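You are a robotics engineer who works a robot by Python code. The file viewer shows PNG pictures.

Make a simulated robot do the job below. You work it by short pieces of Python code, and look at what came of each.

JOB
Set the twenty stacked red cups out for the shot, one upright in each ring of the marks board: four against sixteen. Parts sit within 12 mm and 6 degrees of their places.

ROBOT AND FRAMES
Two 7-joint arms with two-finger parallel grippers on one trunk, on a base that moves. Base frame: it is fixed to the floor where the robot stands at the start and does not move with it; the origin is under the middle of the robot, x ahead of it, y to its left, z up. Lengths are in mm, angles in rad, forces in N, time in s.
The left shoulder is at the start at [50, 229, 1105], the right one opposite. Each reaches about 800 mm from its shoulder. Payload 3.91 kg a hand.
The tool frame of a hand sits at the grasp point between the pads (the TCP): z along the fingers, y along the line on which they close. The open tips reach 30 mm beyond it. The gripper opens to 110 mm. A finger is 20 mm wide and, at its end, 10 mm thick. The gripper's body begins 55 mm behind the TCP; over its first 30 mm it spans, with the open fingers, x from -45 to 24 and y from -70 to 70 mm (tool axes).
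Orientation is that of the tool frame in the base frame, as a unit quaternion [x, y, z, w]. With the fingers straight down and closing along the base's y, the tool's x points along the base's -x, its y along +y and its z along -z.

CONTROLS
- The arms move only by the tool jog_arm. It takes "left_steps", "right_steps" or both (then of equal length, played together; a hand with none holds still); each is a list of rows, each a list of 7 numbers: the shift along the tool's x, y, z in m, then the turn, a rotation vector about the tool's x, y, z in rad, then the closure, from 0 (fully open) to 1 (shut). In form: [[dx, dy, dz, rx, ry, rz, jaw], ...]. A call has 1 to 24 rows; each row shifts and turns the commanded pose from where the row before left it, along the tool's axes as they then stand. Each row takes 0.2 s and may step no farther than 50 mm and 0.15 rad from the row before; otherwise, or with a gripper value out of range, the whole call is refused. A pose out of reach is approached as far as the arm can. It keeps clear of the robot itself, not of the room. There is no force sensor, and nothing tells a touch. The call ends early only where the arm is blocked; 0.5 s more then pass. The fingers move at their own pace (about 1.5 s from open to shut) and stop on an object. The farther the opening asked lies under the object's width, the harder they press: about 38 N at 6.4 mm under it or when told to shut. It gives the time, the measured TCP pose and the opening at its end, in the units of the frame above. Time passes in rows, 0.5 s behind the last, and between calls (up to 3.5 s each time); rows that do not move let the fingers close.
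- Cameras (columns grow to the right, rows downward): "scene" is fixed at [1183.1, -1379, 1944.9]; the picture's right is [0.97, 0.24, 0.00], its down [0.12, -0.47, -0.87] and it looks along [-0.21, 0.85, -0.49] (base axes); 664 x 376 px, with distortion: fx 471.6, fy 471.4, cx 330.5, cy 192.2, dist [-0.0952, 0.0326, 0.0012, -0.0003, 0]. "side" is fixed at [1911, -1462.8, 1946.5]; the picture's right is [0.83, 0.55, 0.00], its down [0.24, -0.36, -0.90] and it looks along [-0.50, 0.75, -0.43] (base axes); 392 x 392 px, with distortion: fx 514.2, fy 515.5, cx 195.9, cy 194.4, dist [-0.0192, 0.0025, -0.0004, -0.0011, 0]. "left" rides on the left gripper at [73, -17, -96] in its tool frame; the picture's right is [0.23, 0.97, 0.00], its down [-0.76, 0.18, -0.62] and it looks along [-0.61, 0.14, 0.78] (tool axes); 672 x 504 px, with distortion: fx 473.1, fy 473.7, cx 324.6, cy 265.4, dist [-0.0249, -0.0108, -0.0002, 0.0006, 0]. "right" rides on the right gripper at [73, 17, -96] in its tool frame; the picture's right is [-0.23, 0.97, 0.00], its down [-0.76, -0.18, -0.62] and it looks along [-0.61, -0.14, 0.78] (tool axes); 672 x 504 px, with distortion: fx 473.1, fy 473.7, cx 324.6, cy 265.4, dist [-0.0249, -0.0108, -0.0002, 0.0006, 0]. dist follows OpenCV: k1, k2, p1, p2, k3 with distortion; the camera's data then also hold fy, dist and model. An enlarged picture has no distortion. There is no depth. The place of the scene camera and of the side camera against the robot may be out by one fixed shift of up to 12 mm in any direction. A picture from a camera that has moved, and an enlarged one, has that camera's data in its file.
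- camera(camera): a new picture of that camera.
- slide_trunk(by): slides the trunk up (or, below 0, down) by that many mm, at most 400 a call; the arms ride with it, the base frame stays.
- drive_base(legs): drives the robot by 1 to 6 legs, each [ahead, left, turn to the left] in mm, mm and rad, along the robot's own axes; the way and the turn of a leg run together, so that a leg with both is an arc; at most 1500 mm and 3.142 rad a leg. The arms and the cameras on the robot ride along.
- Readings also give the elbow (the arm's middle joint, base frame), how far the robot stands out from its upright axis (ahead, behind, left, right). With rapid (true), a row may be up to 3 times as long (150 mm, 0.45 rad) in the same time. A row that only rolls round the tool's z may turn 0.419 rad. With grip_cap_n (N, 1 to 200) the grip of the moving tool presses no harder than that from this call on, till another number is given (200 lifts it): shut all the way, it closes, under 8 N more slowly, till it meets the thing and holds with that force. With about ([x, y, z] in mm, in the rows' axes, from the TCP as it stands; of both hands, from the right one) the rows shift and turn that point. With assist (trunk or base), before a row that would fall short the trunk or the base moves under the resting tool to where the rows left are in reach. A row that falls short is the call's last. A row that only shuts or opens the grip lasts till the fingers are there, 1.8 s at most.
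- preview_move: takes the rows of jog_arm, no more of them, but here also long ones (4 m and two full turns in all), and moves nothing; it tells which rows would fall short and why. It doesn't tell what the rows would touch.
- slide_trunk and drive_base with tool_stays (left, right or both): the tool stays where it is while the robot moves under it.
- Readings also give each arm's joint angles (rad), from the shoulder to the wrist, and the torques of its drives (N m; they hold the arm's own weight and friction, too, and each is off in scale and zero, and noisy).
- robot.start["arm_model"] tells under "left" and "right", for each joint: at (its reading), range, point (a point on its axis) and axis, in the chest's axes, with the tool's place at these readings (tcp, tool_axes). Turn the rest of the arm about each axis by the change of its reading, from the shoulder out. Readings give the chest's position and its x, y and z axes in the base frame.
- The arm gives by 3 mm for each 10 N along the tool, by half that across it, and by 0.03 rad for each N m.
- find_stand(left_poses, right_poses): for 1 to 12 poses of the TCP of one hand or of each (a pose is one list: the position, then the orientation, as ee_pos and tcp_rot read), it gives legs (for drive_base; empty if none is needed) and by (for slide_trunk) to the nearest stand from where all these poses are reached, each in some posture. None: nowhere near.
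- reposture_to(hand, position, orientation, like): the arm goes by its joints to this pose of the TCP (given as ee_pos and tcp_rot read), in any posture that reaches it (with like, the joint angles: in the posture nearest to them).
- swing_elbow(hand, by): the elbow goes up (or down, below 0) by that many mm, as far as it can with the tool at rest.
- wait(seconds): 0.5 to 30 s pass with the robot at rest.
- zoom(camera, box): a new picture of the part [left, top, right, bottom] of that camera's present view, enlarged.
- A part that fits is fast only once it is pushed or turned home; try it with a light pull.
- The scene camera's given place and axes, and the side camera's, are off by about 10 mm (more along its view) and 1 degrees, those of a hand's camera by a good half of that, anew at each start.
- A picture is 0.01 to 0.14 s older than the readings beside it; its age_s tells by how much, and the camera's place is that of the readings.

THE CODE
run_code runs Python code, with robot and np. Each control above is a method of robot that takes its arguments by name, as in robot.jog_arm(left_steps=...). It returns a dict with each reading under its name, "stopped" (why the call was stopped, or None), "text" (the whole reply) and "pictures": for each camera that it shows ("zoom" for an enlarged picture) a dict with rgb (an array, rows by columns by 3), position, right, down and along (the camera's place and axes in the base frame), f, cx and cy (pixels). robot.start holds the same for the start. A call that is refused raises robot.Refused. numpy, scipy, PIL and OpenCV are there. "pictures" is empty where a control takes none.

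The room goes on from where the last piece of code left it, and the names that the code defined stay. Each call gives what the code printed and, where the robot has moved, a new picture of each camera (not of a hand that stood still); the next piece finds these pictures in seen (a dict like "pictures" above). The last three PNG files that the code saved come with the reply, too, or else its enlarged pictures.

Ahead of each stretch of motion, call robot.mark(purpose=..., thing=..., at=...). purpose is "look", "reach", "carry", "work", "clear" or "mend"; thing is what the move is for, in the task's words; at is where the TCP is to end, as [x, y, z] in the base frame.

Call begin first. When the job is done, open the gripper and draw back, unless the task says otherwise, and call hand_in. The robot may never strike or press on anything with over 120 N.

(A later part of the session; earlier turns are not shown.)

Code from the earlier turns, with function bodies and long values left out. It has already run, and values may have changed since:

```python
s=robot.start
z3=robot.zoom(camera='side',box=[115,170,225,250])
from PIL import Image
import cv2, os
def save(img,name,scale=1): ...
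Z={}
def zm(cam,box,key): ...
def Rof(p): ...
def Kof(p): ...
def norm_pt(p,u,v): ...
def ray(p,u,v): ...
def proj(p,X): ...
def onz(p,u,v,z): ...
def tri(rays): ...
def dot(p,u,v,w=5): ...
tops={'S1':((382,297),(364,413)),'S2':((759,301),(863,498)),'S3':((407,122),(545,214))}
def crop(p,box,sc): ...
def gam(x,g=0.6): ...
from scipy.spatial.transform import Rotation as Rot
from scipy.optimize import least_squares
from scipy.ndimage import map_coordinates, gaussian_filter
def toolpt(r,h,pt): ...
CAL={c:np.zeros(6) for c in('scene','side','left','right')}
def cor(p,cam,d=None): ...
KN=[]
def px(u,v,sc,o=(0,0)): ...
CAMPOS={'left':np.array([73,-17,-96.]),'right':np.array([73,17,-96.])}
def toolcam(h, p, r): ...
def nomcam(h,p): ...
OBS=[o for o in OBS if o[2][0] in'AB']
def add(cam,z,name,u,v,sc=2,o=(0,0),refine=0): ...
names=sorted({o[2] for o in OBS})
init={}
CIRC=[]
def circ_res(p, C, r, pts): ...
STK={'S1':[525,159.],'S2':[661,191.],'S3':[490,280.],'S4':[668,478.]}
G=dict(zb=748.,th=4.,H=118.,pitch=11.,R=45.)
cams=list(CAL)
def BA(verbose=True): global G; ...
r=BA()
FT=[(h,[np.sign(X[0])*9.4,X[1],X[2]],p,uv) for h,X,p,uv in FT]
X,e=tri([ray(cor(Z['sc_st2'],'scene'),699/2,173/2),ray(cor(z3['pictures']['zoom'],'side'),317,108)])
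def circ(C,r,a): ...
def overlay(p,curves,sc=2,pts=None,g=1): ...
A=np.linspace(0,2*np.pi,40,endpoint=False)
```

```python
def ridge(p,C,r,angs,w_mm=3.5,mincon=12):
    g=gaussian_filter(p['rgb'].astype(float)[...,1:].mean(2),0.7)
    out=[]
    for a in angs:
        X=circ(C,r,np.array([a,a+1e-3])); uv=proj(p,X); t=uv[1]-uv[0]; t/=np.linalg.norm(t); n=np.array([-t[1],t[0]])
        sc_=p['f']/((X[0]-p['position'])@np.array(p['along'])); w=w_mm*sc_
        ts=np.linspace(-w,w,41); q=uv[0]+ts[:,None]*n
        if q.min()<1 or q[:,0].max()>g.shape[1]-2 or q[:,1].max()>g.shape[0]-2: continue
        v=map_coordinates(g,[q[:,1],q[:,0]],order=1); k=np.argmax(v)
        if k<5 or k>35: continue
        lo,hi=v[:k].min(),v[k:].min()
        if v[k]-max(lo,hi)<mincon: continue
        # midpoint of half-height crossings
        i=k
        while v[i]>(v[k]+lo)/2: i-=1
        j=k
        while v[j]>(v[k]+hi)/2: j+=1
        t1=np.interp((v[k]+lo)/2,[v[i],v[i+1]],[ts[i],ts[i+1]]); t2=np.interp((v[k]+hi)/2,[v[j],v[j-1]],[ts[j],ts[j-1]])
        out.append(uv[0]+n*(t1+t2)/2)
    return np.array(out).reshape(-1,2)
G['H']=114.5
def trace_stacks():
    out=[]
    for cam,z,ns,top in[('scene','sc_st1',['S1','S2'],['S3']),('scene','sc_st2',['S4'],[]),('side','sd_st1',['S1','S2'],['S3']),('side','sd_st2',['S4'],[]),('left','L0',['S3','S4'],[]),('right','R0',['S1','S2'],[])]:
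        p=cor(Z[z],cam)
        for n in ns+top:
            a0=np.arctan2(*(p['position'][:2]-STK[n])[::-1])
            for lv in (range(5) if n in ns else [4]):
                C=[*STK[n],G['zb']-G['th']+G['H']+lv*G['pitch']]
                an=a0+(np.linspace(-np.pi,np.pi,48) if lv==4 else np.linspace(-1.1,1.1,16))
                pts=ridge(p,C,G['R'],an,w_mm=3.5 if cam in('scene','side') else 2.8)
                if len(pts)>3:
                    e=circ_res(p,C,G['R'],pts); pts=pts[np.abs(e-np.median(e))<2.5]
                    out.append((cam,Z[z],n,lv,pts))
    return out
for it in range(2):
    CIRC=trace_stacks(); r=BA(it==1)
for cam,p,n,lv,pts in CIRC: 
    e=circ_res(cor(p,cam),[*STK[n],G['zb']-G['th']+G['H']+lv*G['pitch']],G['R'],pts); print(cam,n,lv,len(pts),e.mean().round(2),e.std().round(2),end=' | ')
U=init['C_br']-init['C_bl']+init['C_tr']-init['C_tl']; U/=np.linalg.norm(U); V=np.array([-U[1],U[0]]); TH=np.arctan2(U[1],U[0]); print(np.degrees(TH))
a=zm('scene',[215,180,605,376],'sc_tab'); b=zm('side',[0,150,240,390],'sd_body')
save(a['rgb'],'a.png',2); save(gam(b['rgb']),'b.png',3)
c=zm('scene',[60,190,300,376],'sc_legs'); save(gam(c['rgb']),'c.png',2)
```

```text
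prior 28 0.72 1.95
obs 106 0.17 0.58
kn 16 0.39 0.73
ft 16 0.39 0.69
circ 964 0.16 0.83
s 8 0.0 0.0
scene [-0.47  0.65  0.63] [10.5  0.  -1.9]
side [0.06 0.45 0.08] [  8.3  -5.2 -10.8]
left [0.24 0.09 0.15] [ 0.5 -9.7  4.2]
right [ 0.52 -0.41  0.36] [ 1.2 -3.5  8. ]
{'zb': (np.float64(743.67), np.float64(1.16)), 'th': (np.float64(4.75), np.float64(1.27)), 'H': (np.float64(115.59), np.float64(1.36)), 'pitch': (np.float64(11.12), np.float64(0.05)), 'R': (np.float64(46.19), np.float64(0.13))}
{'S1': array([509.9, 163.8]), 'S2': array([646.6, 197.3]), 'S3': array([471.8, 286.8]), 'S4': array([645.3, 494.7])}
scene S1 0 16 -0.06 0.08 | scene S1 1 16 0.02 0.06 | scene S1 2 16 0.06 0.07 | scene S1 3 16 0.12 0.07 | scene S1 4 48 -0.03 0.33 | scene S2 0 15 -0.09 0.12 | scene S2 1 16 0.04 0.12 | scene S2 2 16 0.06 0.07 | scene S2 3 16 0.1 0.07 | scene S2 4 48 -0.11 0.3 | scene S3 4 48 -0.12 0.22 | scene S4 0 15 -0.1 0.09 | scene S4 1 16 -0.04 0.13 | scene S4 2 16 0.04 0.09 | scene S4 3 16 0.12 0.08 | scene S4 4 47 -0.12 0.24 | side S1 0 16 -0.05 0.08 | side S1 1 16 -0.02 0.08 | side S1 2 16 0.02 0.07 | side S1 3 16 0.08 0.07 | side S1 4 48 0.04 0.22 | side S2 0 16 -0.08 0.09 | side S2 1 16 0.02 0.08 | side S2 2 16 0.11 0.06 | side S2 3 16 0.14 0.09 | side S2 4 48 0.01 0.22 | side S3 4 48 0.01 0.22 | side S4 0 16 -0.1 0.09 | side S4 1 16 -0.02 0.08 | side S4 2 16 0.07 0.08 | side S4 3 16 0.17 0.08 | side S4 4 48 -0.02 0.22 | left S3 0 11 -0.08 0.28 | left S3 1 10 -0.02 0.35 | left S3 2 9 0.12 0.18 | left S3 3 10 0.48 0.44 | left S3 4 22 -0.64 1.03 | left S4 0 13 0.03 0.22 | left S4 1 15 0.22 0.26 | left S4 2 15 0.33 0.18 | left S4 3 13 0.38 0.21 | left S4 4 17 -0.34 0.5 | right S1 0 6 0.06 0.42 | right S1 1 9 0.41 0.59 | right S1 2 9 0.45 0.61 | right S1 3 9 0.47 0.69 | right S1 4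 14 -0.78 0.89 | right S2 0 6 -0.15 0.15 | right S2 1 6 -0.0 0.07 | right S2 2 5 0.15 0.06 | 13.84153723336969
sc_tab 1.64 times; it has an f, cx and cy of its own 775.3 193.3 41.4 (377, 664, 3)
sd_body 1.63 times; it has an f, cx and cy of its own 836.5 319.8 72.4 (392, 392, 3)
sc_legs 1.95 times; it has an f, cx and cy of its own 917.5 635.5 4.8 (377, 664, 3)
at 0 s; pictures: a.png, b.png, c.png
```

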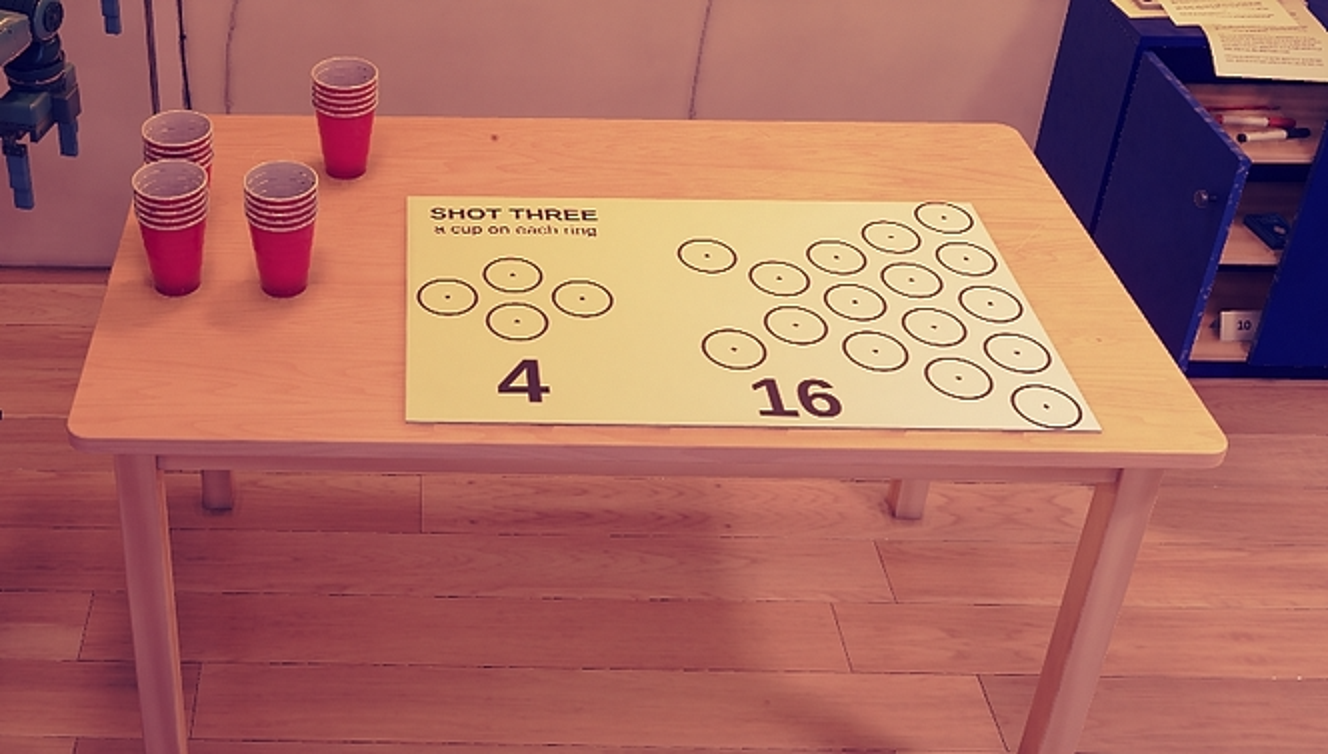

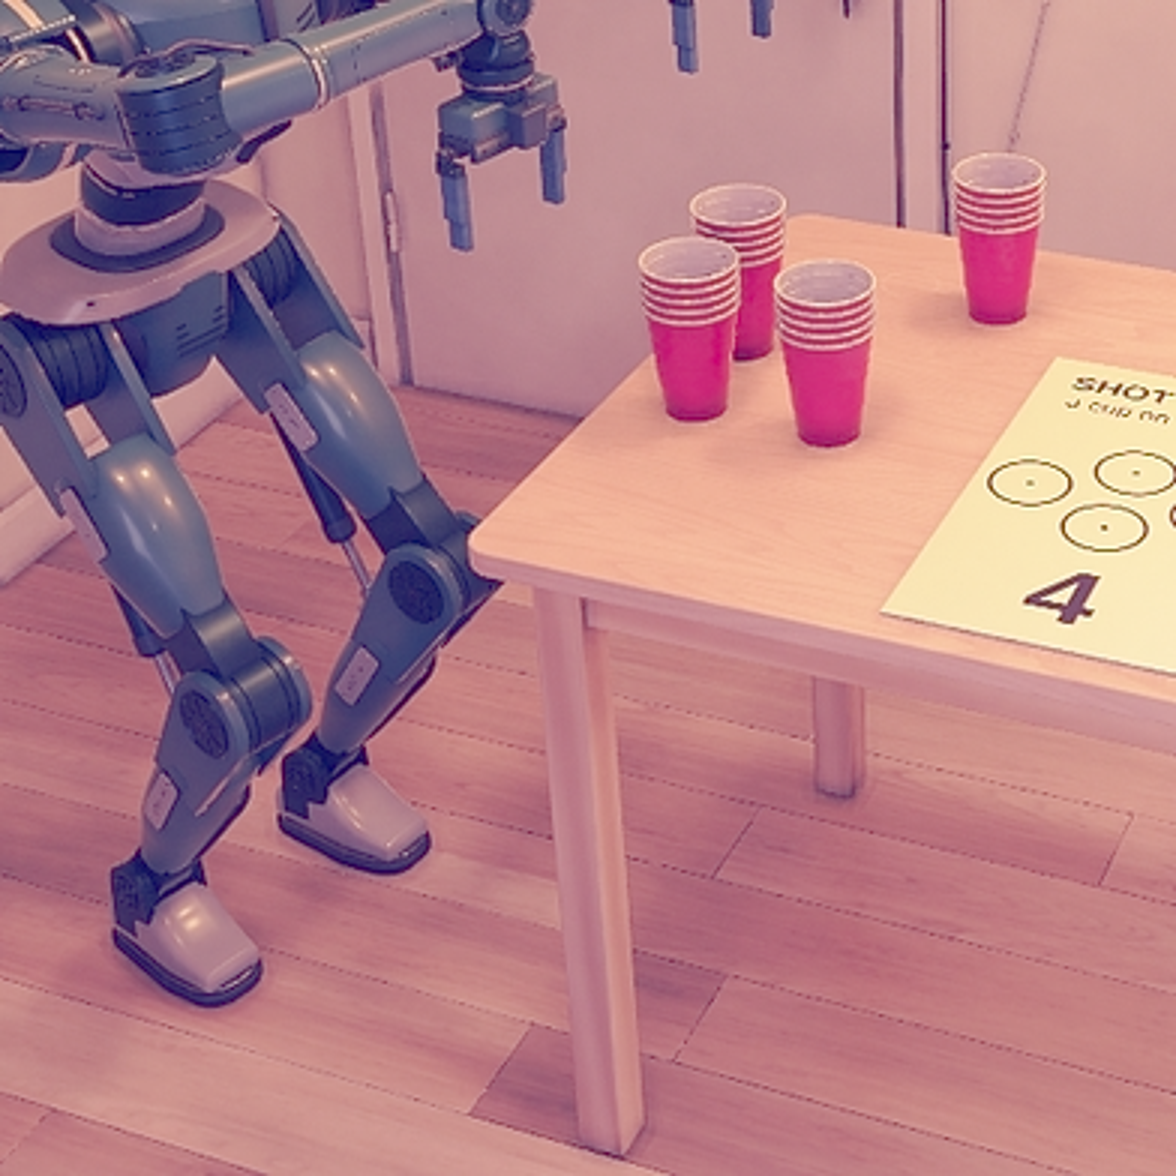

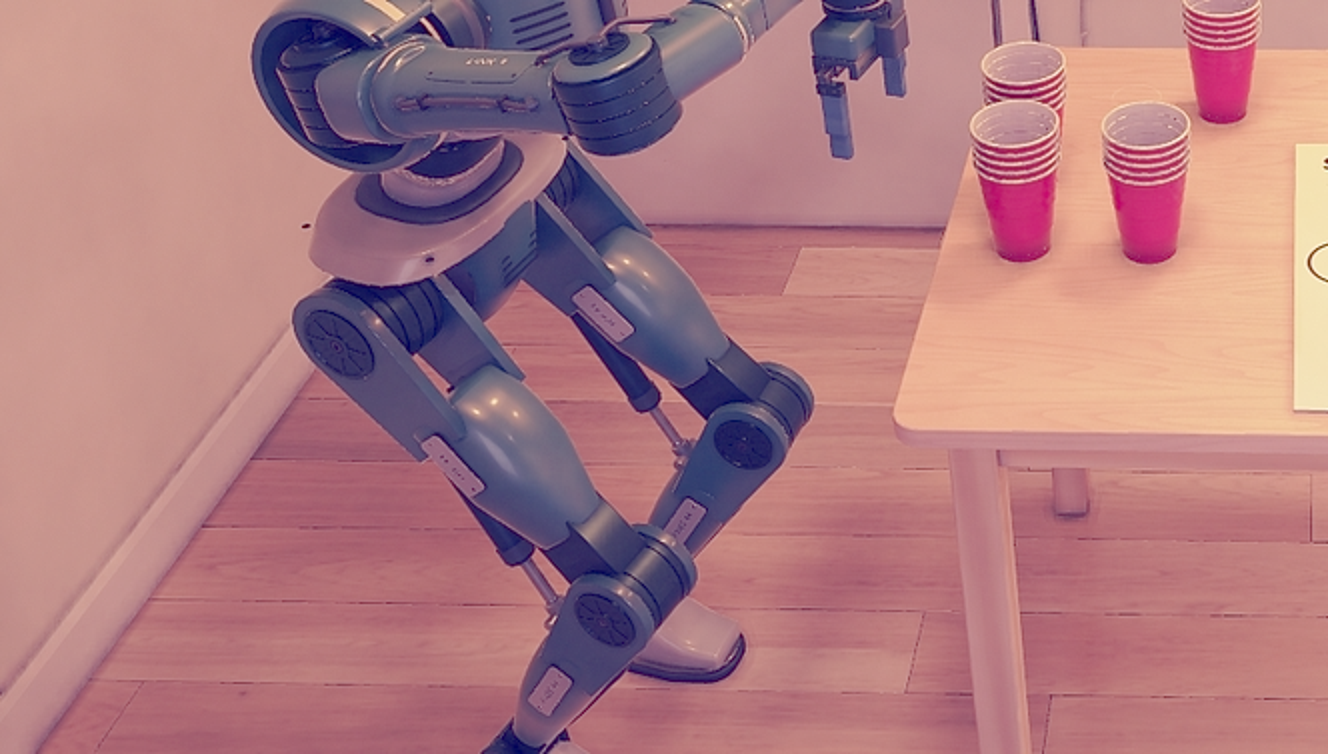

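```python
ZT=G['zb']-G['th']
pt=cor(Z['sc_tab'],'scene')
def uvof(X,o): d=np.array(X[:2])-o; return np.array([d@U,d@V])
o=init['C_bl']
E={'front':[(200,440),(1100,452)],'left':[(80,398),(120,255)],'right':[(1210,413),(1040,163)],'back':[(450,117),(900,122)]}
for k,l in E.items(): print(k,[uvof(onz(pt,*px(*q,2),ZT),o).round() for q in l])
f0=np.mean([uvof(onz(pt,*px(*q,2),ZT),o)[1] for q in E['front']]); l0=np.mean([uvof(onz(pt,*px(*q,2),ZT),o)[0] for q in E['left']])
O=o+U*l0+V*f0; print('origin',O)
def T(X): return uvof(X,O)
def W(u,v): return O+U*u+V*v
for n in sorted(init,key=lambda n:(n[0],T(init[n])[0])): print(n,T(init[n]).round(1),end='; ')
print()
for n in STK: print(n,T(STK[n]).round(1))
print('robot',T([0,0]).round())
pb=cor(Z['sd_body'],'side'); pl=cor(Z['sc_legs'],'scene')
for nm,a,b in[('Rknee hub',(605,619),(205,717)),('Lknee inner hub',(745,442),(417,590)),('plate rivet',(430,259),(91,303)),('R thigh label',(452,464),(85,525)),('L thigh label',(602,313),(291,415)),('L toe',(745,650),(428,852))]:
    X,e=tri([ray(pl,*px(*a,2)),ray(pb,*px(*b,3))]);print(nm,X.round(),np.round(e,1))
print('leg foot',T(onz(pb,*px(620,1157,3),0)).round(),T(onz(pb,*px(578,1145,3),0)).round(),T(onz(pb,*px(645,1130,3),0)).round())
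for nm,q in[('left wall',(0,700)),('left wall',(150,598)),('left wall',(315,375)),('back',(660,226)),('back',(930,228))]: print(nm,T(onz(pl,*px(*q,2),0)).round())
print('cab',[T(onz(pt,*px(*q,2),0)).round() for q in[(1190,378),(1320,380)]])
print('cams',T(s['pictures']['scene']['position']),T(s['pictures']['side']['position']))
# apron bottom / right leg, on the plane v=45
def onv(p,u,v,vv):
    o_,d=ray(p,u,v); t=(vv-T(o_)[1])/(d[:2]@V); X=o_+t*d; return np.r_[T(X),X[2]].round()
for vv in(35,50): print(vv,[onv(pt,*px(*q,2),vv) for q in[(600,474),(160,469),(1118,484),(1162,480),(115,460)]])
print(onv(pt,*px(600,459,2),0))
```

```text
front [array([-235.,  -31.]), array([788., -31.])]
left [array([-386.,   39.]), array([-387.,  333.])]
right [array([944.,  38.]), array([943., 599.])]
back [array([ 66., 717.]), array([767., 717.])]
origin [ 499.74497307 -151.12784371]
A0 [439.5 272.4]; A2 [526.6 222.2]; A1 [526.7 322.4]; A3 [613.7 272.2]; B0 [791.2 372.5]; B1 [791.2 172.2]; B2 [877.9 322.3]; B3 [877.9 222.3]; B4 [965.  372.2]; B5 [965.  272.4]; B6 [965.1 172.1]; B7 [1051.7  422.2]; B9 [1051.7  222.1]; B8 [1051.8  322.2]; B10 [1051.8  122. ]; B11 [1138.7  472.2]; B12 [1138.9  372.2]; B14 [1138.9  172. ]; B13 [1138.9  272.1]; B15 [1139.    71.9]; C_bl [386.6  31.3]; C_tl [387.2 511.3]; C_br [1188.5   32. ]; C_tr [1189.1  510.6]; K1 [520.1 685.8]; 
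S1 [ 85.2 303.3]
S2 [225.9 303.2]
S3 [ 77.7 431.9]
S4 [295.8 592.3]
robot [-449.  266.]
Rknee hub [ 162. -200.  446.] [2.4 2.4]
Lknee inner hub [165.  89. 439.] [0.1 0.1]
plate rivet [ -14. -126.  827.] [0.2 0.2]
R thigh label [   2. -186.  609.] [0.4 0.4]
L thigh label [ 17.  72. 615.] [0.6 0.6]
L toe [ 70. 144.   3.] [0.1 0.1]
leg foot [83. 46.] [35. 46.] [91. 88.]
left wall [-1297.   291.]
left wall [-1198.   469.]
left wall [-1193.   944.]
back [-764. 1367.]
back [-272. 1371.]
cab [array([1919., 1046.]), array([2171., 1045.])]
cams [  369.75816792 -1355.70019631] [ 1056.47265392 -1611.20766139]
35 [array([617.,  35., 664.]), array([ 96.,  35., 662.]), array([1227.,   35.,  659.]), array([1277.,   35.,  666.]), array([ 43.,  35., 675.])]
50 [array([619.,  50., 650.]), array([ 92.,  50., 648.]), array([1236.,   50.,  645.]), array([1287.,   50.,  652.]), array([ 39.,  50., 662.])]
[609.   0. 719.]
at 0 s; pictures: none, as the robot has not moved
```

```python
a=zm('right',[60,370,200,450],'R0far'); save(gam(a['rgb']),'a.png',1.5)
for uv in[(118,415),(114,426),(98,410)]:
    o_,d=ray(cor(s['pictures']['right'],'right'),*uv); print(uv,[np.r_[T(o_+d*(z-o_[2])/d[2]),z].round() for z in(0,100,300)])
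for nm in('scene','side'):
    p=cor(s['pictures'][nm],nm); h,w=p['rgb'].shape[:2]
    print(nm,[T(onz(p,u,h-1,0)).round() for u in(0,w/2,w-1)])
b=zm('scene',[110,110,240,230],'sc_ch'); c=zm('side',[0,105,110,215],'sd_ch')
save(gam(np.hstack([b['rgb'][:377,100:564],c['rgb'][:377]])),'b.png',2)
d=zm('scene',[330,280,440,300],'sc_edge'); 
pe=cor(d,'scene'); uv=proj(pe,[[*W(450,31.3),G['zb']],[*W(450,31.3),G['zb']-4],[*W(600,31.4),G['zb']],[*W(600,31.4),G['zb']-4]]); print(uv)
for k in(0,2):
    u,v=uv[k].round().astype(int); print(v-5,d['rgb'][v-5:v+12,u-2:u+3].mean(1).round().astype(int).tolist())
save(crop(d,(20,150,220,250),6),'c.png')
```

```text
R0far 4.67 times; it has an f, cx and cy of its own 2211.4 1256.7 -429.9 (506, 672, 3)
(118, 415) [array([ 1009., -1253.,     0.]), array([  907., -1116.,   100.]), array([ 701., -843.,  300.])]
(114, 426) [array([ 1063., -1323.,     0.]), array([  955., -1180.,   100.]), array([ 740., -894.,  300.])]
(98, 410) [array([  947., -1301.,     0.]), array([  851., -1160.,   100.]), array([ 657., -878.,  300.])]
scene [array([-1344.,   201.]), array([372., 273.]), array([2100.,  262.])]
side [array([-489., -195.]), array([419., 139.]), array([1325.,  465.])]
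sc_ch 3.07 times; it has an f, cx and cy of its own 1447.5 817.5 258.6 (377, 664, 3)
sd_ch 3.55 times; it has an f, cx and cy of its own 1827.4 697.3 318.1 (392, 392, 3)
sc_edge 5.97 times; it has an f, cx and cy of its own 2817.8 3.0 -400.0 (377, 664, 3)
[[136.86673072 215.27613077]
 [136.69775679 220.13109727]
 [372.79297254 218.27383086]
 [372.37208619 223.12982447]]
210 [[230, 194, 131], [229, 194, 132], [229, 194, 132], [233, 198, 142], [238, 198, 159], [171, 124, 110], [137, 87, 94], [143, 92, 108], [140, 87, 104], [136, 76, 90], [159, 88, 92], [189, 109, 101], [195, 110, 95], [200, 115, 96], [209, 124, 102], [215, 131, 105], [217, 132, 105]]
213 [[231, 200, 140], [231, 201, 140], [230, 199, 139], [233, 200, 144], [239, 201, 159], [189, 145, 126], [143, 94, 96], [141, 91, 104], [144, 93, 109], [138, 83, 97], [146, 81, 88], [173, 98, 96], [179, 99, 90], [191, 108, 95], [203, 118, 100], [212, 127, 105], [214, 129, 104]]
at 0 s; pictures: a.png, b.png, c.png
```

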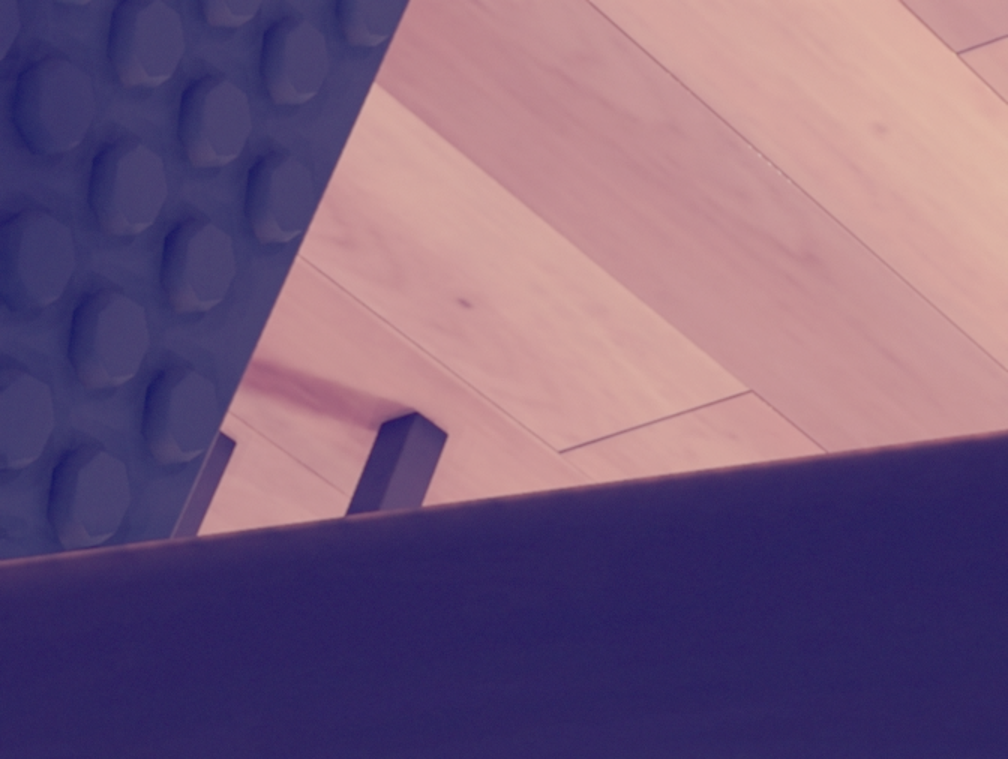

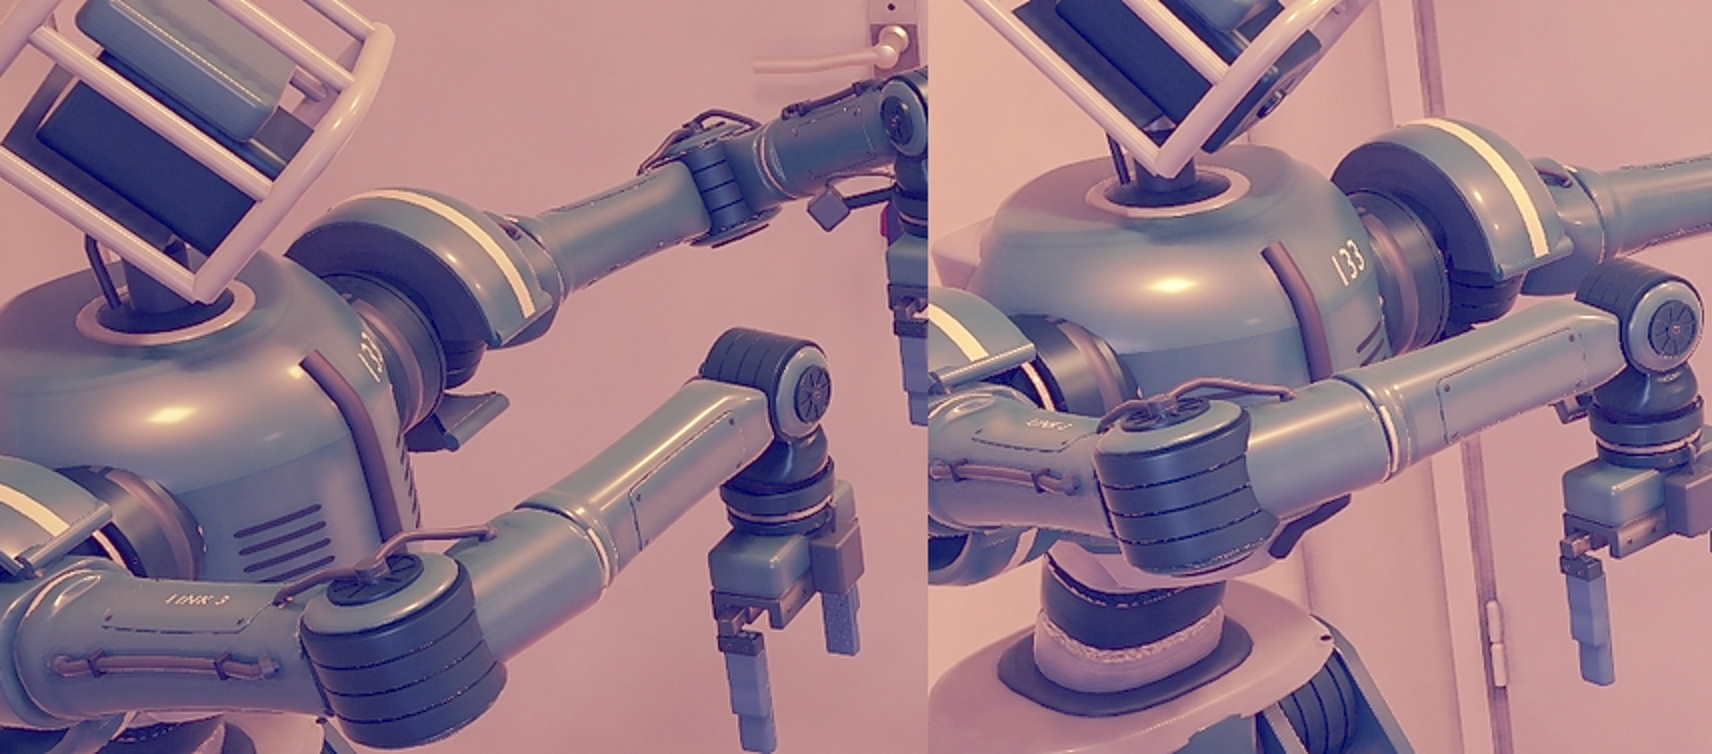

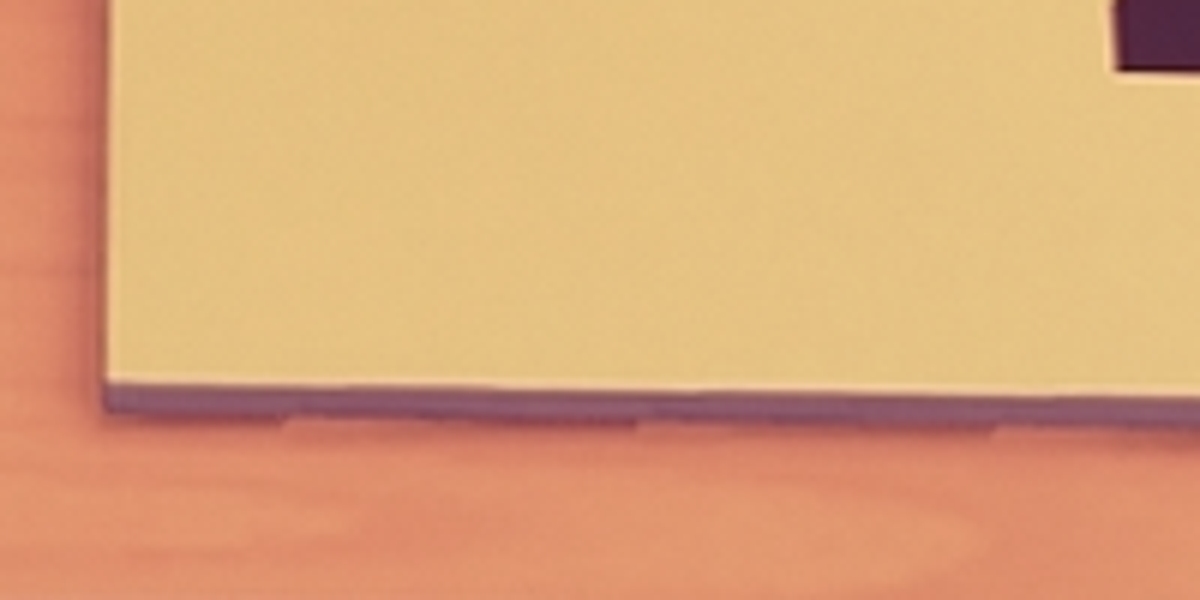

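```python
AM=s['arm_model']
def fk(h,q):
    m=AM[h]; R=np.eye(3); t=np.zeros(3); pts=[]
    for a,p,q0,qq in zip(m['axis'],m['point'],m['at'],q):
        p=np.array(p); pts.append(R@p+t)
        Ri=Rot.from_rotvec(np.array(a)/np.linalg.norm(a)*(qq-q0)).as_matrix()
        t=R@(p-Ri@p)+t; R=R@Ri
    return R@np.array(m['tcp'])+t,R@np.array(m['tool_axes']).T,pts
def Rdown(psi): return Rot.from_euler('z',psi).as_matrix()@np.diag([-1.,1,-1])
def ik(h,P,R,q0=None):
    m=AM[h]; lo,hi=np.array(m['range']).T; q0=np.clip(np.array(m['at'] if q0 is None else q0),lo+1e-3,hi-1e-3)
    def f(q):
        p,r,_=fk(h,q); return np.r_[p-P,200*Rot.from_matrix(r@R.T).as_rotvec(),0.3*(q-q0)]
    so=least_squares(f,q0,bounds=(lo,hi)); return so.x,np.linalg.norm(so.fun[:6]),fk(h,so.x)[2][3]
RG={n:T(init[n]) for n in init if n[0] in 'AB'}
ZRIM=G['zb']-G['th']+G['H']; print('rim z on table',ZRIM)
def check(h,stand,uv,z,delta,zc=1150):
    u,v,hd=stand; c,sn=np.cos(hd),np.sin(hd); d=np.array(uv)-[u,v]
    P=np.array([c*d[0]+sn*d[1],-sn*d[0]+c*d[1],z-zc])
    q,e,el=ik(h,P,Rdown(np.radians(delta))); return f"{h[0]} {P.round()} d{delta} e{e:.1f} q{q.round(2)} elbow z {el[2]+zc:.0f}"
for zc in(1105,1150):
  print(zc)
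  for z in(880,1065):
    print('S4',check('left',(-240,310,0),T(STK['S4']),z,0,zc)); print('S3',check('right',(-240,310,0),T(STK['S3']),z,25,zc))
  for z in(883,1028):
    for n,d in[('B11',0),('B7',-20),('B13',20)]: print(n,check('right',(930,-140,np.pi/2),RG[n],z,d,zc))
    for n,d in[('B4',-75),('B3',-20),('B0',20)]: print(n,check('left',(930,-140,np.pi/2),RG[n],z,d,zc))
```

```text
rim z on table 854.505913095567
1105
S4 l [ 536.  282. -225.] d0 e0.0 q[ 1.13  0.72 -0.98  1.41  1.19 -1.79  0.55] elbow z 1011
S3 r [ 318.  122. -225.] d25 e0.0 q[ 1.58 -0.11 -1.69  1.65 -1.57  1.45 -1.81] elbow z 1105
S4 l [536. 282. -40.] d0 e0.0 q[ 1.64  0.7  -1.18  1.29  1.5  -2.01  0.58] elbow z 1130
S3 r [318. 122. -40.] d25 e0.0 q[ 1.88 -0.12 -1.38  1.54 -1.26  1.73 -1.87] elbow z 1202
B11 r [ 612. -209. -222.] d0 e0.0 q[ 1.55  0.42 -1.66  0.93 -1.52  1.48 -2.63] elbow z 1098
B7 r [ 562. -122. -222.] d-20 e0.0 q[ 1.57  0.39 -1.68  1.21 -1.54  1.47 -1.97] elbow z 1102
B13 r [ 412. -209. -222.] d20 e0.0 q[ 1.6   0.92 -1.71  2.   -1.61  1.46 -2.41] elbow z 1107
B4 l [ 512.  -35. -222.] d-75 e0.0 q[ 1.31  0.02 -1.25  1.15  1.2  -1.74 -0.25] elbow z 1030
B3 l [ 362.   52. -222.] d-20 e0.0 q[ 1.05  0.38 -1.13  2.01  1.2  -1.96  1.1 ] elbow z 966
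B0 l [ 512.  139. -222.] d20 e0.0 q[ 1.13  0.45 -1.02  1.51  1.14 -1.87  1.23] elbow z 994
B11 r [ 612. -209.  -77.] d0 e0.0 q[ 1.78  0.38 -1.59  0.84 -1.46  1.74 -2.67] elbow z 1165
B7 r [ 562. -122.  -77.] d-20 e0.0 q[ 1.79  0.36 -1.57  1.14 -1.42  1.73 -2.  ] elbow z 1169
B13 r [ 412. -209.  -77.] d20 e0.0 q[ 1.78  0.89 -1.45  1.93 -1.35  1.78 -2.41] elbow z 1151
B4 l [512. -35. -77.] d-75 e0.0 q[ 1.56 -0.03 -1.13  1.08  1.34 -1.95 -0.24] elbow z 1111
B3 l [362.  52. -77.] d-20 e0.0 q[ 1.49  0.37 -1.1   1.95  1.66 -2.01  1.23] elbow z 1090
B0 l [512. 139. -77.] d20 e0.0 q[ 1.5   0.45 -1.09  1.44  1.44 -2.01  1.29] elbow z 1094
1150
S4 l [ 536.  282. -270.] d0 e0.0 q[ 1.06  0.71 -1.    1.38  1.15 -1.7   0.53] elbow z 1039
S3 r [ 318.  122. -270.] d25 e0.0 q[ 1.5  -0.12 -1.76  1.63 -1.65  1.39 -1.82] elbow z 1125
S4 l [536. 282. -85.] d0 e0.0 q[ 1.46  0.7  -1.03  1.36  1.37 -2.01  0.58] elbow z 1132
S3 r [318. 122. -85.] d25 e0.0 q[ 1.81 -0.11 -1.45  1.6  -1.33  1.66 -1.84] elbow z 1224
B11 r [ 612. -209. -267.] d0 e0.0 q[ 1.48  0.4  -1.68  0.89 -1.54  1.4  -2.65] elbow z 1122
B7 r [ 562. -122. -267.] d-20 e0.0 q[ 1.5   0.37 -1.71  1.18 -1.57  1.39 -1.98] elbow z 1126
B13 r [ 412. -209. -267.] d20 e0.0 q[ 1.54  0.9  -1.79  1.97 -1.69  1.36 -2.4 ] elbow z 1139
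B4 l [ 512.  -35. -267.] d-75 e0.0 q[ 1.24  0.01 -1.29  1.12  1.15 -1.66 -0.27] elbow z 1053
B3 l [ 362.   52. -267.] d-20 e0.0 q[ 0.96  0.4  -1.17  1.98  1.09 -1.89  1.04] elbow z 987
B0 l [ 512.  139. -267.] d20 e0.0 q[ 1.06  0.45 -1.04  1.48  1.08 -1.79  1.2 ] elbow z 1018
B11 r [ 612. -209. -122.] d0 e0.0 q[ 1.71  0.41 -1.61  0.9  -1.48  1.66 -2.65] elbow z 1189
B7 r [ 562. -122. -122.] d-20 e0.0 q[ 1.72  0.38 -1.6   1.19 -1.45  1.65 -1.98] elbow z 1193
B13 r [ 412. -209. -122.] d20 e0.0 q[ 1.72  0.91 -1.53  1.98 -1.42  1.68 -2.41] elbow z 1182
B4 l [ 512.  -35. -122.] d-75 e0.0 q[ 1.48 -0.01 -1.17  1.13  1.3  -1.89 -0.23] elbow z 1129
B3 l [ 362.   52. -122.] d-20 e0.0 q[ 1.34  0.37 -1.1   1.99  1.52 -2.01  1.21] elbow z 1092
B0 l [ 512.  139. -122.] d20 e0.0 q[ 1.34  0.44 -1.01  1.49  1.3  -2.01  1.28] elbow z 1096
at 0 s; pictures: none, as the robot has not moved
```

```python
ST={'r':s}
def leg_to(cur,tgt):
    x,y,h=cur; X,Y,H=tgt; th=H-h
    d=np.array([[np.cos(h),np.sin(h)],[-np.sin(h),np.cos(h)]])@np.array([X-x,Y-y])
    if abs(th)>1e-6:
        Vm=np.array([[np.sin(th),-(1-np.cos(th))],[1-np.cos(th),np.sin(th)]])/th; d=np.linalg.solve(Vm,d)
    return [float(d[0]),float(d[1]),float(th)]
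def show(r):
    ST['r']=r
    print('stopped',r['stopped'],'t',r['clock'],'base',np.r_[T(r['robot x, y, heading'][:2]).round(1),round(np.degrees(r['robot x, y, heading'][2]-TH),2)],'chest z',r['chest position'][2])
    for h in('left','right'):
        R=Rot.from_quat(r[h+'_tcp_rot']).as_matrix()
        print(' ',h,'uvz',np.r_[T(r[h+'_ee_pos']),r[h+'_ee_pos'][2]].round(1),'yaw',round(np.degrees(np.arctan2(-R[1,0],-R[0,0])-TH),1),'tilt',np.degrees(R[:2,2]).round(2),'open',r[h+'_opening'],'elbow z',r[h+'_elbow'][2],'q',r[h+'_joint angles'])
tg=[*W(-240,310),TH]
lg=leg_to([0,0,0],tg); print(lg,tg)
Rb=Rot.from_euler('z',TH).as_matrix()
robot.mark(purpose='reach',thing='stacks of red cups',at=(Rb@np.array(s['left_ee_pos'])+[tg[0],tg[1],0]).round().tolist())
r=robot.drive_base(legs=[lg]); show(r); print(r['text'])
```

```text
[202.78076859847303, 68.7447984137439, 0.24158039825968783] [np.float64(192.55070652213885), np.float64(92.45311325873399), np.float64(0.24158039825968783)]
stopped None t 1.9 base [-246.5   306.2    -0.38] chest z 1104.3
  left uvz [ 118.6  715.4 1026.5] yaw -0.6 tilt [0. 0.] open 109.9 elbow z 1084.8 q [1.063, 1.393, -0.632, 1.943, 1.651, -2.011, 0.525]
  right uvz [169.8 328.5 996.7] yaw -0.7 tilt [0. 0.] open 110.1 elbow z 1165.1 q [1.759, 0.183, -1.534, 1.599, -1.384, 1.637, -1.716]
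clock: 1.9
left_ee_pos: [443.7, 571.9, 1026.5]
left_tcp_rot: [-0.115, 0.993, 0.0, 0.0]
left_opening: 109.9
left_joint angles: [1.063, 1.393, -0.632, 1.943, 1.651, -2.011, 0.525]
left_joint torques: [7.06, 5.06, 5.93, -0.16, -0.02, -0.07, 0.04]
left_elbow: [179.5, 630.4, 1084.8]
right_ee_pos: [586.0, 208.5, 996.7]
right_tcp_rot: [-0.114, 0.993, 0.0, 0.0]
right_opening: 110.1
right_joint angles: [1.759, 0.183, -1.534, 1.599, -1.384, 1.637, -1.716]
right_joint torques: [9.4, 0.97, 3.67, -1.71, 0.05, -0.03, -0.07]
right_elbow: [591.8, -88.3, 1165.1]
trunk travel left (down, up): [-325.0, 178.0]
robot x, y, heading: [187.1, 87.2, 0.235]
stands out: [461.0, 295.0, 597.0, 318.0]
chest position: [188.1, 87.7, 1104.3]
chest axes: [[0.9737, 0.2277, -0.0002], [-0.2277, 0.9737, -0.0001], [0.0002, 0.0001, 1.0]]
at 2 s; pictures: scene, right, left, side
```

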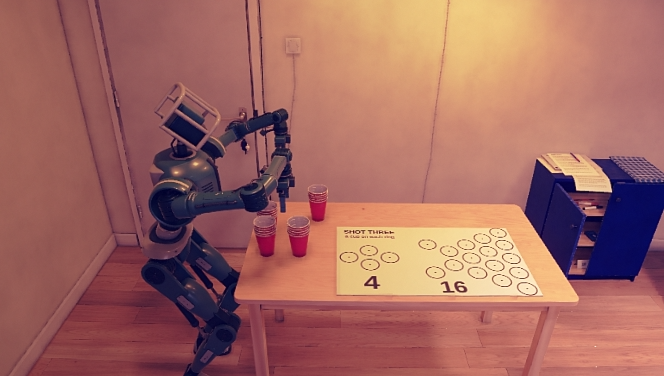

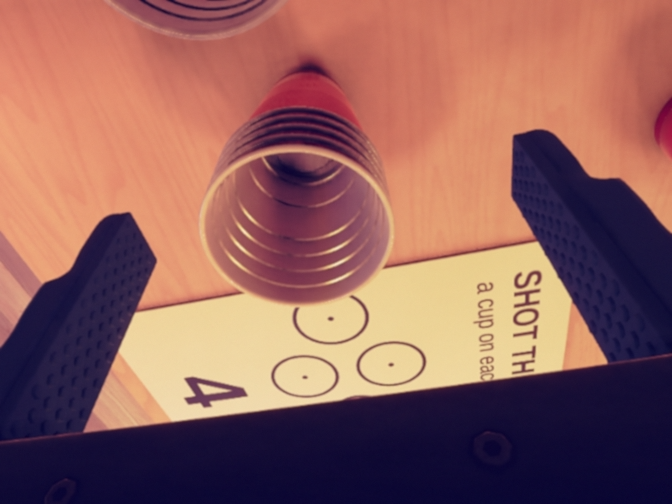

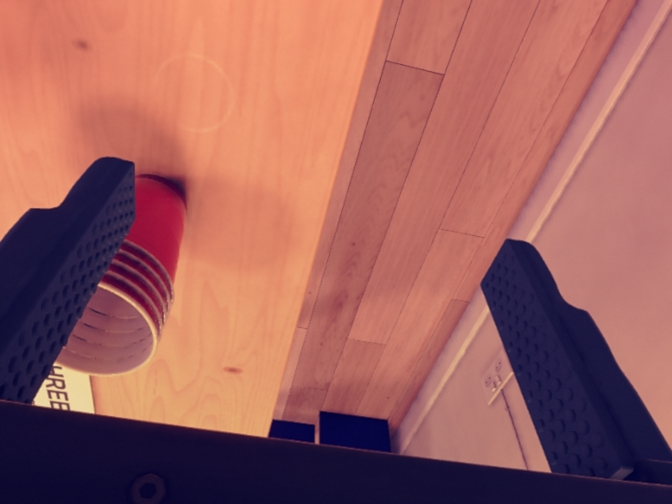

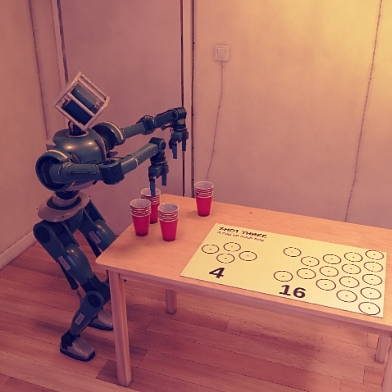

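```python
def full(h): return robot.zoom(camera=h,box=[0,0,672,504])['pictures']['zoom']
def find_dots(p,cam,tol=8,w=4):
    q=cor(p,cam); out=[]; g=p['rgb'].astype(float)[...,1]
    for n in RG:
        X=np.r_[init[n],G['zb']]
        if (X-q['position'])@q['along']<50: continue
        u,v=proj(q,X)[0]; m=tol+w+2
        if not(m<u<g.shape[1]-m and m<v<g.shape[0]-m): continue
        # the paper round the dot must be free
        rr=proj(q,circ(X,14,A)); 
        if rr.min()<1 or rr[:,0].max()>g.shape[1]-2 or rr[:,1].max()>g.shape[0]-2: continue
        col=p['rgb'][rr[:,1].round().astype(int),rr[:,0].round().astype(int)].astype(float)
        if (col[:,1]/col[:,0]).min()<0.74 or col[:,1].min()<110: continue
        iu,iv=int(round(u)),int(round(v)); sub=gaussian_filter(g,1)[iv-tol:iv+tol+1,iu-tol:iu+tol+1]
        k=np.unravel_index(np.argmin(sub),sub.shape)
        if np.median(sub)-sub.min()<15: continue
        out.append((n,*dot(p,iu-tol+k[1],iv-tol+k[0],w)))
    return out
def fit_stack(p,cam,c0,z0,levels,wm=2.8,fitz=True,iters=3,verbose=True):
    # centre of a vertical stack from its beads; z0 = lowest listed level 0's bead height
    q=cor(p,cam); c=np.r_[c0,z0].astype(float)
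    for it in range(iters):
        D=[]
        for lv in levels:
            C=[c[0],c[1],c[2]+lv*G['pitch']]; a0=np.arctan2(*(q['position'][:2]-c[:2])[::-1])
            an=a0+(np.linspace(-np.pi,np.pi,60) if lv==max(levels) else np.linspace(-1.1,1.1,16))
            pts=ridge(q,C,G['R'],an,w_mm=wm)
            if len(pts)>2: D.append((lv,pts))
        if not D: return None,None
        f=lambda x:np.concatenate([circ_res(q,[x[0],x[1],x[2]+lv*G['pitch']],G['R'],pts) for lv,pts in D]+[[(x[2]-z0)*(0.01 if fitz else 100)]])
        so=least_squares(f,c,loss='soft_l1',f_scale=0.7); c=so.x
    if verbose: print(cam,'fit',np.r_[T(c),c[2]].round(1),'d',(c-np.r_[c0,z0]).round(1),'n',[(lv,len(x)) for lv,x in D],'rms',so.fun.std().round(2))
    return c,D
Z['R1']=full('right');Z['L1']=full('left')
for n,u,v in find_dots(Z['R1'],'right'):
    print(n,(onz(cor(Z['R1'],'right'),u,v,G['zb'])[:2]-init[n]).round(1)); OBS.append(('right',Z['R1'],n,u,v))
c,D=fit_stack(Z['R1'],'right',STK['S2'],ZRIM,range(5)); NEW=[('right',Z['R1'],'S2',lv,pts) for lv,pts in D if lv==4]
c,D=fit_stack(Z['L1'],'left',STK['S4'],ZRIM,range(5)); NEW+=[('left',Z['L1'],'S4',lv,pts) for lv,pts in D]
save(overlay(cor(Z['R1'],'right'),[circ([*STK[n],ZRIM+G['pitch']*l],G['R'],A) for n in STK for l in (0,4)]+[np.c_[[init[n] for n in RG],np.full(20,G['zb'])]],2),'a.png')
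save(overlay(cor(Z['L1'],'left'),[circ([*STK[n],ZRIM+G['pitch']*l],G['R'],A) for n in STK for l in (0,4)]+[[[*init['K1'],740]]],2),'b.png')
```

```text
A0 [-1.1  1.1]
A1 [-1.2  0.6]
A2 [-1.9  1. ]
right fit [226.5 303.5 852.4] d [ 0.5  0.4 -2.1] n [(0, 7), (1, 7), (2, 7), (3, 7), (4, 43)] rms 1.28
left fit [291.3 592.5 858. ] d [-4.4 -0.9  3.5] n [(0, 7), (1, 8), (2, 8), (3, 8), (4, 22)] rms 0.49
at 2 s; pictures: a.png, b.png
```

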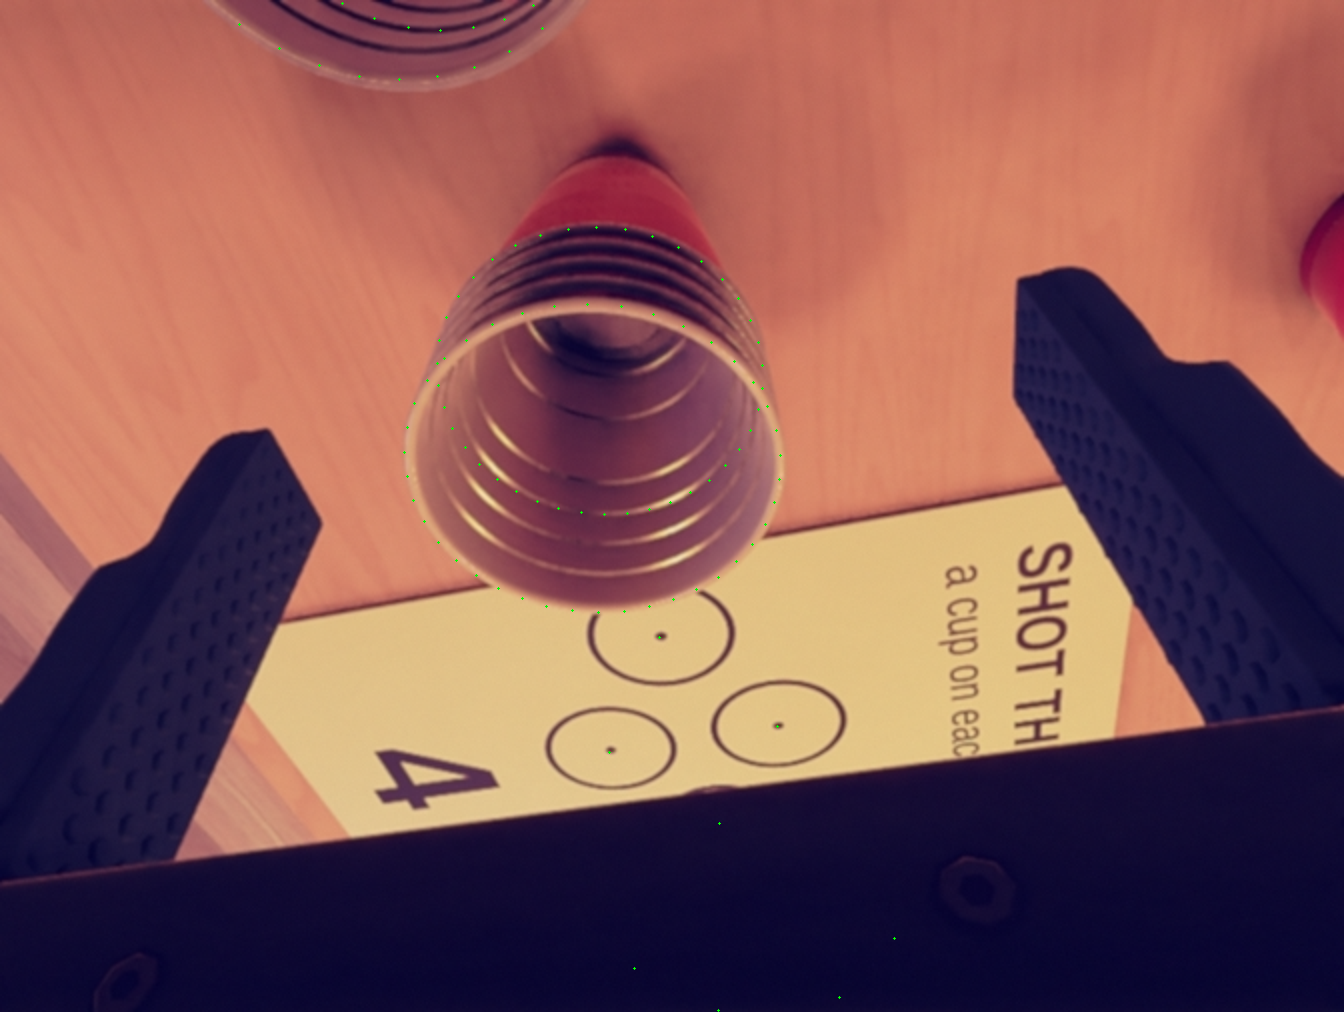

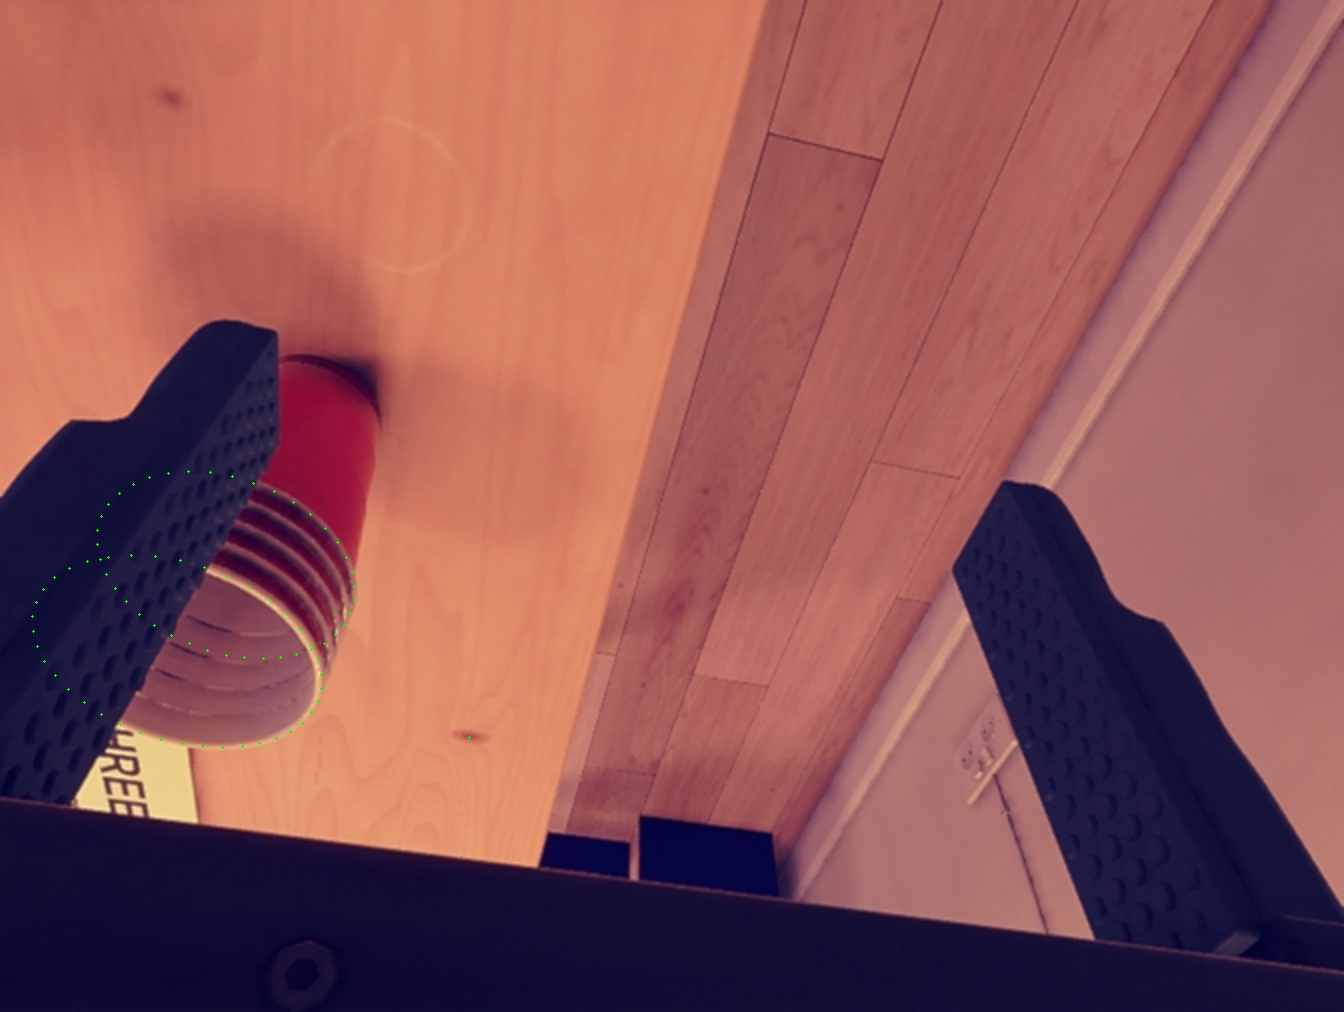

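```python
CMD={}; JAW={'left':0.,'right':0.}
def meas(h,r=None):
    r=r or ST['r']; R=Rot.from_quat(r[h+'_tcp_rot']).as_matrix()
    return np.r_[r[h+'_ee_pos'],np.arctan2(R[0,1]*-1,R[1,1])]
def sync():
    for h in('left','right'): CMD[h]=meas(h)
LY=340.
def dense(pts,rads,vs):
    # pts: list of 4-vectors (yaw scaled), rads: corner cut at inner points, vs: speed cap of each leg
    out=[pts[0]];vv=[vs[0]]
    def line(a,b,v):
        n=max(1,int(np.linalg.norm(b-a)/0.5))
        for t in np.linspace(0,1,n+1)[1:]: out.append(a+(b-a)*t);vv.append(v)
    for i in range(1,len(pts)-1):
        a,b,c=pts[i-1],pts[i],pts[i+1]; r=rads[i-1]; r1,r2=(r,r) if np.isscalar(r) else r
        r1=min(r1,np.linalg.norm(b-out[-1])); r2=min(r2,np.linalg.norm(c-b))
        p=b+(a-b)/np.linalg.norm(a-b)*r1; q=b+(c-b)/np.linalg.norm(c-b)*r2
        if np.linalg.norm(p-out[-1])>1e-6: line(out[-1],p,vs[i-1])
        if r1>0:
            for t in np.linspace(0,1,int(r1+r2)*2+2)[1:]: out.append((1-t)**2*p+2*t*(1-t)*b+t*t*q);vv.append(min(vs[i-1],vs[i]))
    if np.linalg.norm(pts[-1]-out[-1])>1e-6: line(out[-1],pts[-1],vs[-1])
    return np.array(out),np.array(vv,float)
def timed(pts,rads,vs,acc=450.):
    S_=np.array([1,1,1,LY]); P,v=dense([np.array(p,float)*S_ for p in pts],rads,vs)
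    ds=np.linalg.norm(np.diff(P,axis=0),axis=1)+1e-9; v[0]=v[-1]=8
    for i in range(1,len(v)): v[i]=min(v[i],np.sqrt(v[i-1]**2+2*acc*ds[i-1]))
    for i in range(len(v)-2,-1,-1): v[i]=min(v[i],np.sqrt(v[i+1]**2+2*acc*ds[i]))
    return np.r_[0,np.cumsum(ds/((v[1:]+v[:-1])/2))],P/S_
def sample(tp,n):
    t,P=tp; ts=np.linspace(0,t[-1],n+1); return np.array([np.interp(ts,t,P[:,k]) for k in range(4)]).T
def torows(Q,jaw):
    rows=[]; jaw=np.broadcast_to(jaw,len(Q)-1)
    for a,b,j in zip(Q[:-1],Q[1:],jaw):
        rows.append([*(Rdown(a[3]).T@(b[:3]-a[:3])/1000),0.,0.,-(b[3]-a[3]),float(j)])
    return [[float(x) for x in r] for r in rows]
def mkrows(plans,jaws={}):
    tps={h:timed([CMD[h]]+list(p[0]),p[1],p[2]) for h,p in plans.items()}
    n=max(int(np.ceil(tp[0][-1]/0.2)) for tp in tps.values())
    return {h+'_steps':torows(sample(tp,n),jaws.get(h,JAW[h])) for h,tp in tps.items()}
def err(h): 
    e=meas(h)-CMD[h]; return np.r_[e[:2]@U,e[:2]@V,e[2],np.degrees(e[3])].round(1)
def go(plans,jaws={},**kw):
    rows=mkrows(plans,jaws); n=len(list(rows.values())[0]); assert n<=24,n
    r=robot.jog_arm(**rows,**kw)
    for h,p in plans.items(): CMD[h]=np.array(p[0][-1],float); JAW[h]=rows[h+'_steps'][-1][6]
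    show(r); print('  rows',n,'err',{h:err(h).tolist() for h in CMD})
    return r
sync(); print(CMD)
ZG=ZRIM-5.3+30
hov={'left':np.r_[STK['S4'],ZG+72,TH],'right':np.r_[STK['S3'],ZG+72,TH+np.radians(25)]}
pl={h:([np.r_[hov[h][:2],hov[h][2]+30,hov[h][3]],hov[h]],[(60,28)],[220,150]) for h in hov}
pv=robot.preview_move(**mkrows(pl)); print(pv['text'])
```

```text
{'left': array([4.43700000e+02, 5.71900000e+02, 1.02650000e+03, 2.30594093e-01]), 'right': array([5.86000000e+02, 2.08500000e+02, 9.96700000e+02, 2.28606422e-01])}
every row is in reach
at 2 s; pictures: scene, side
```

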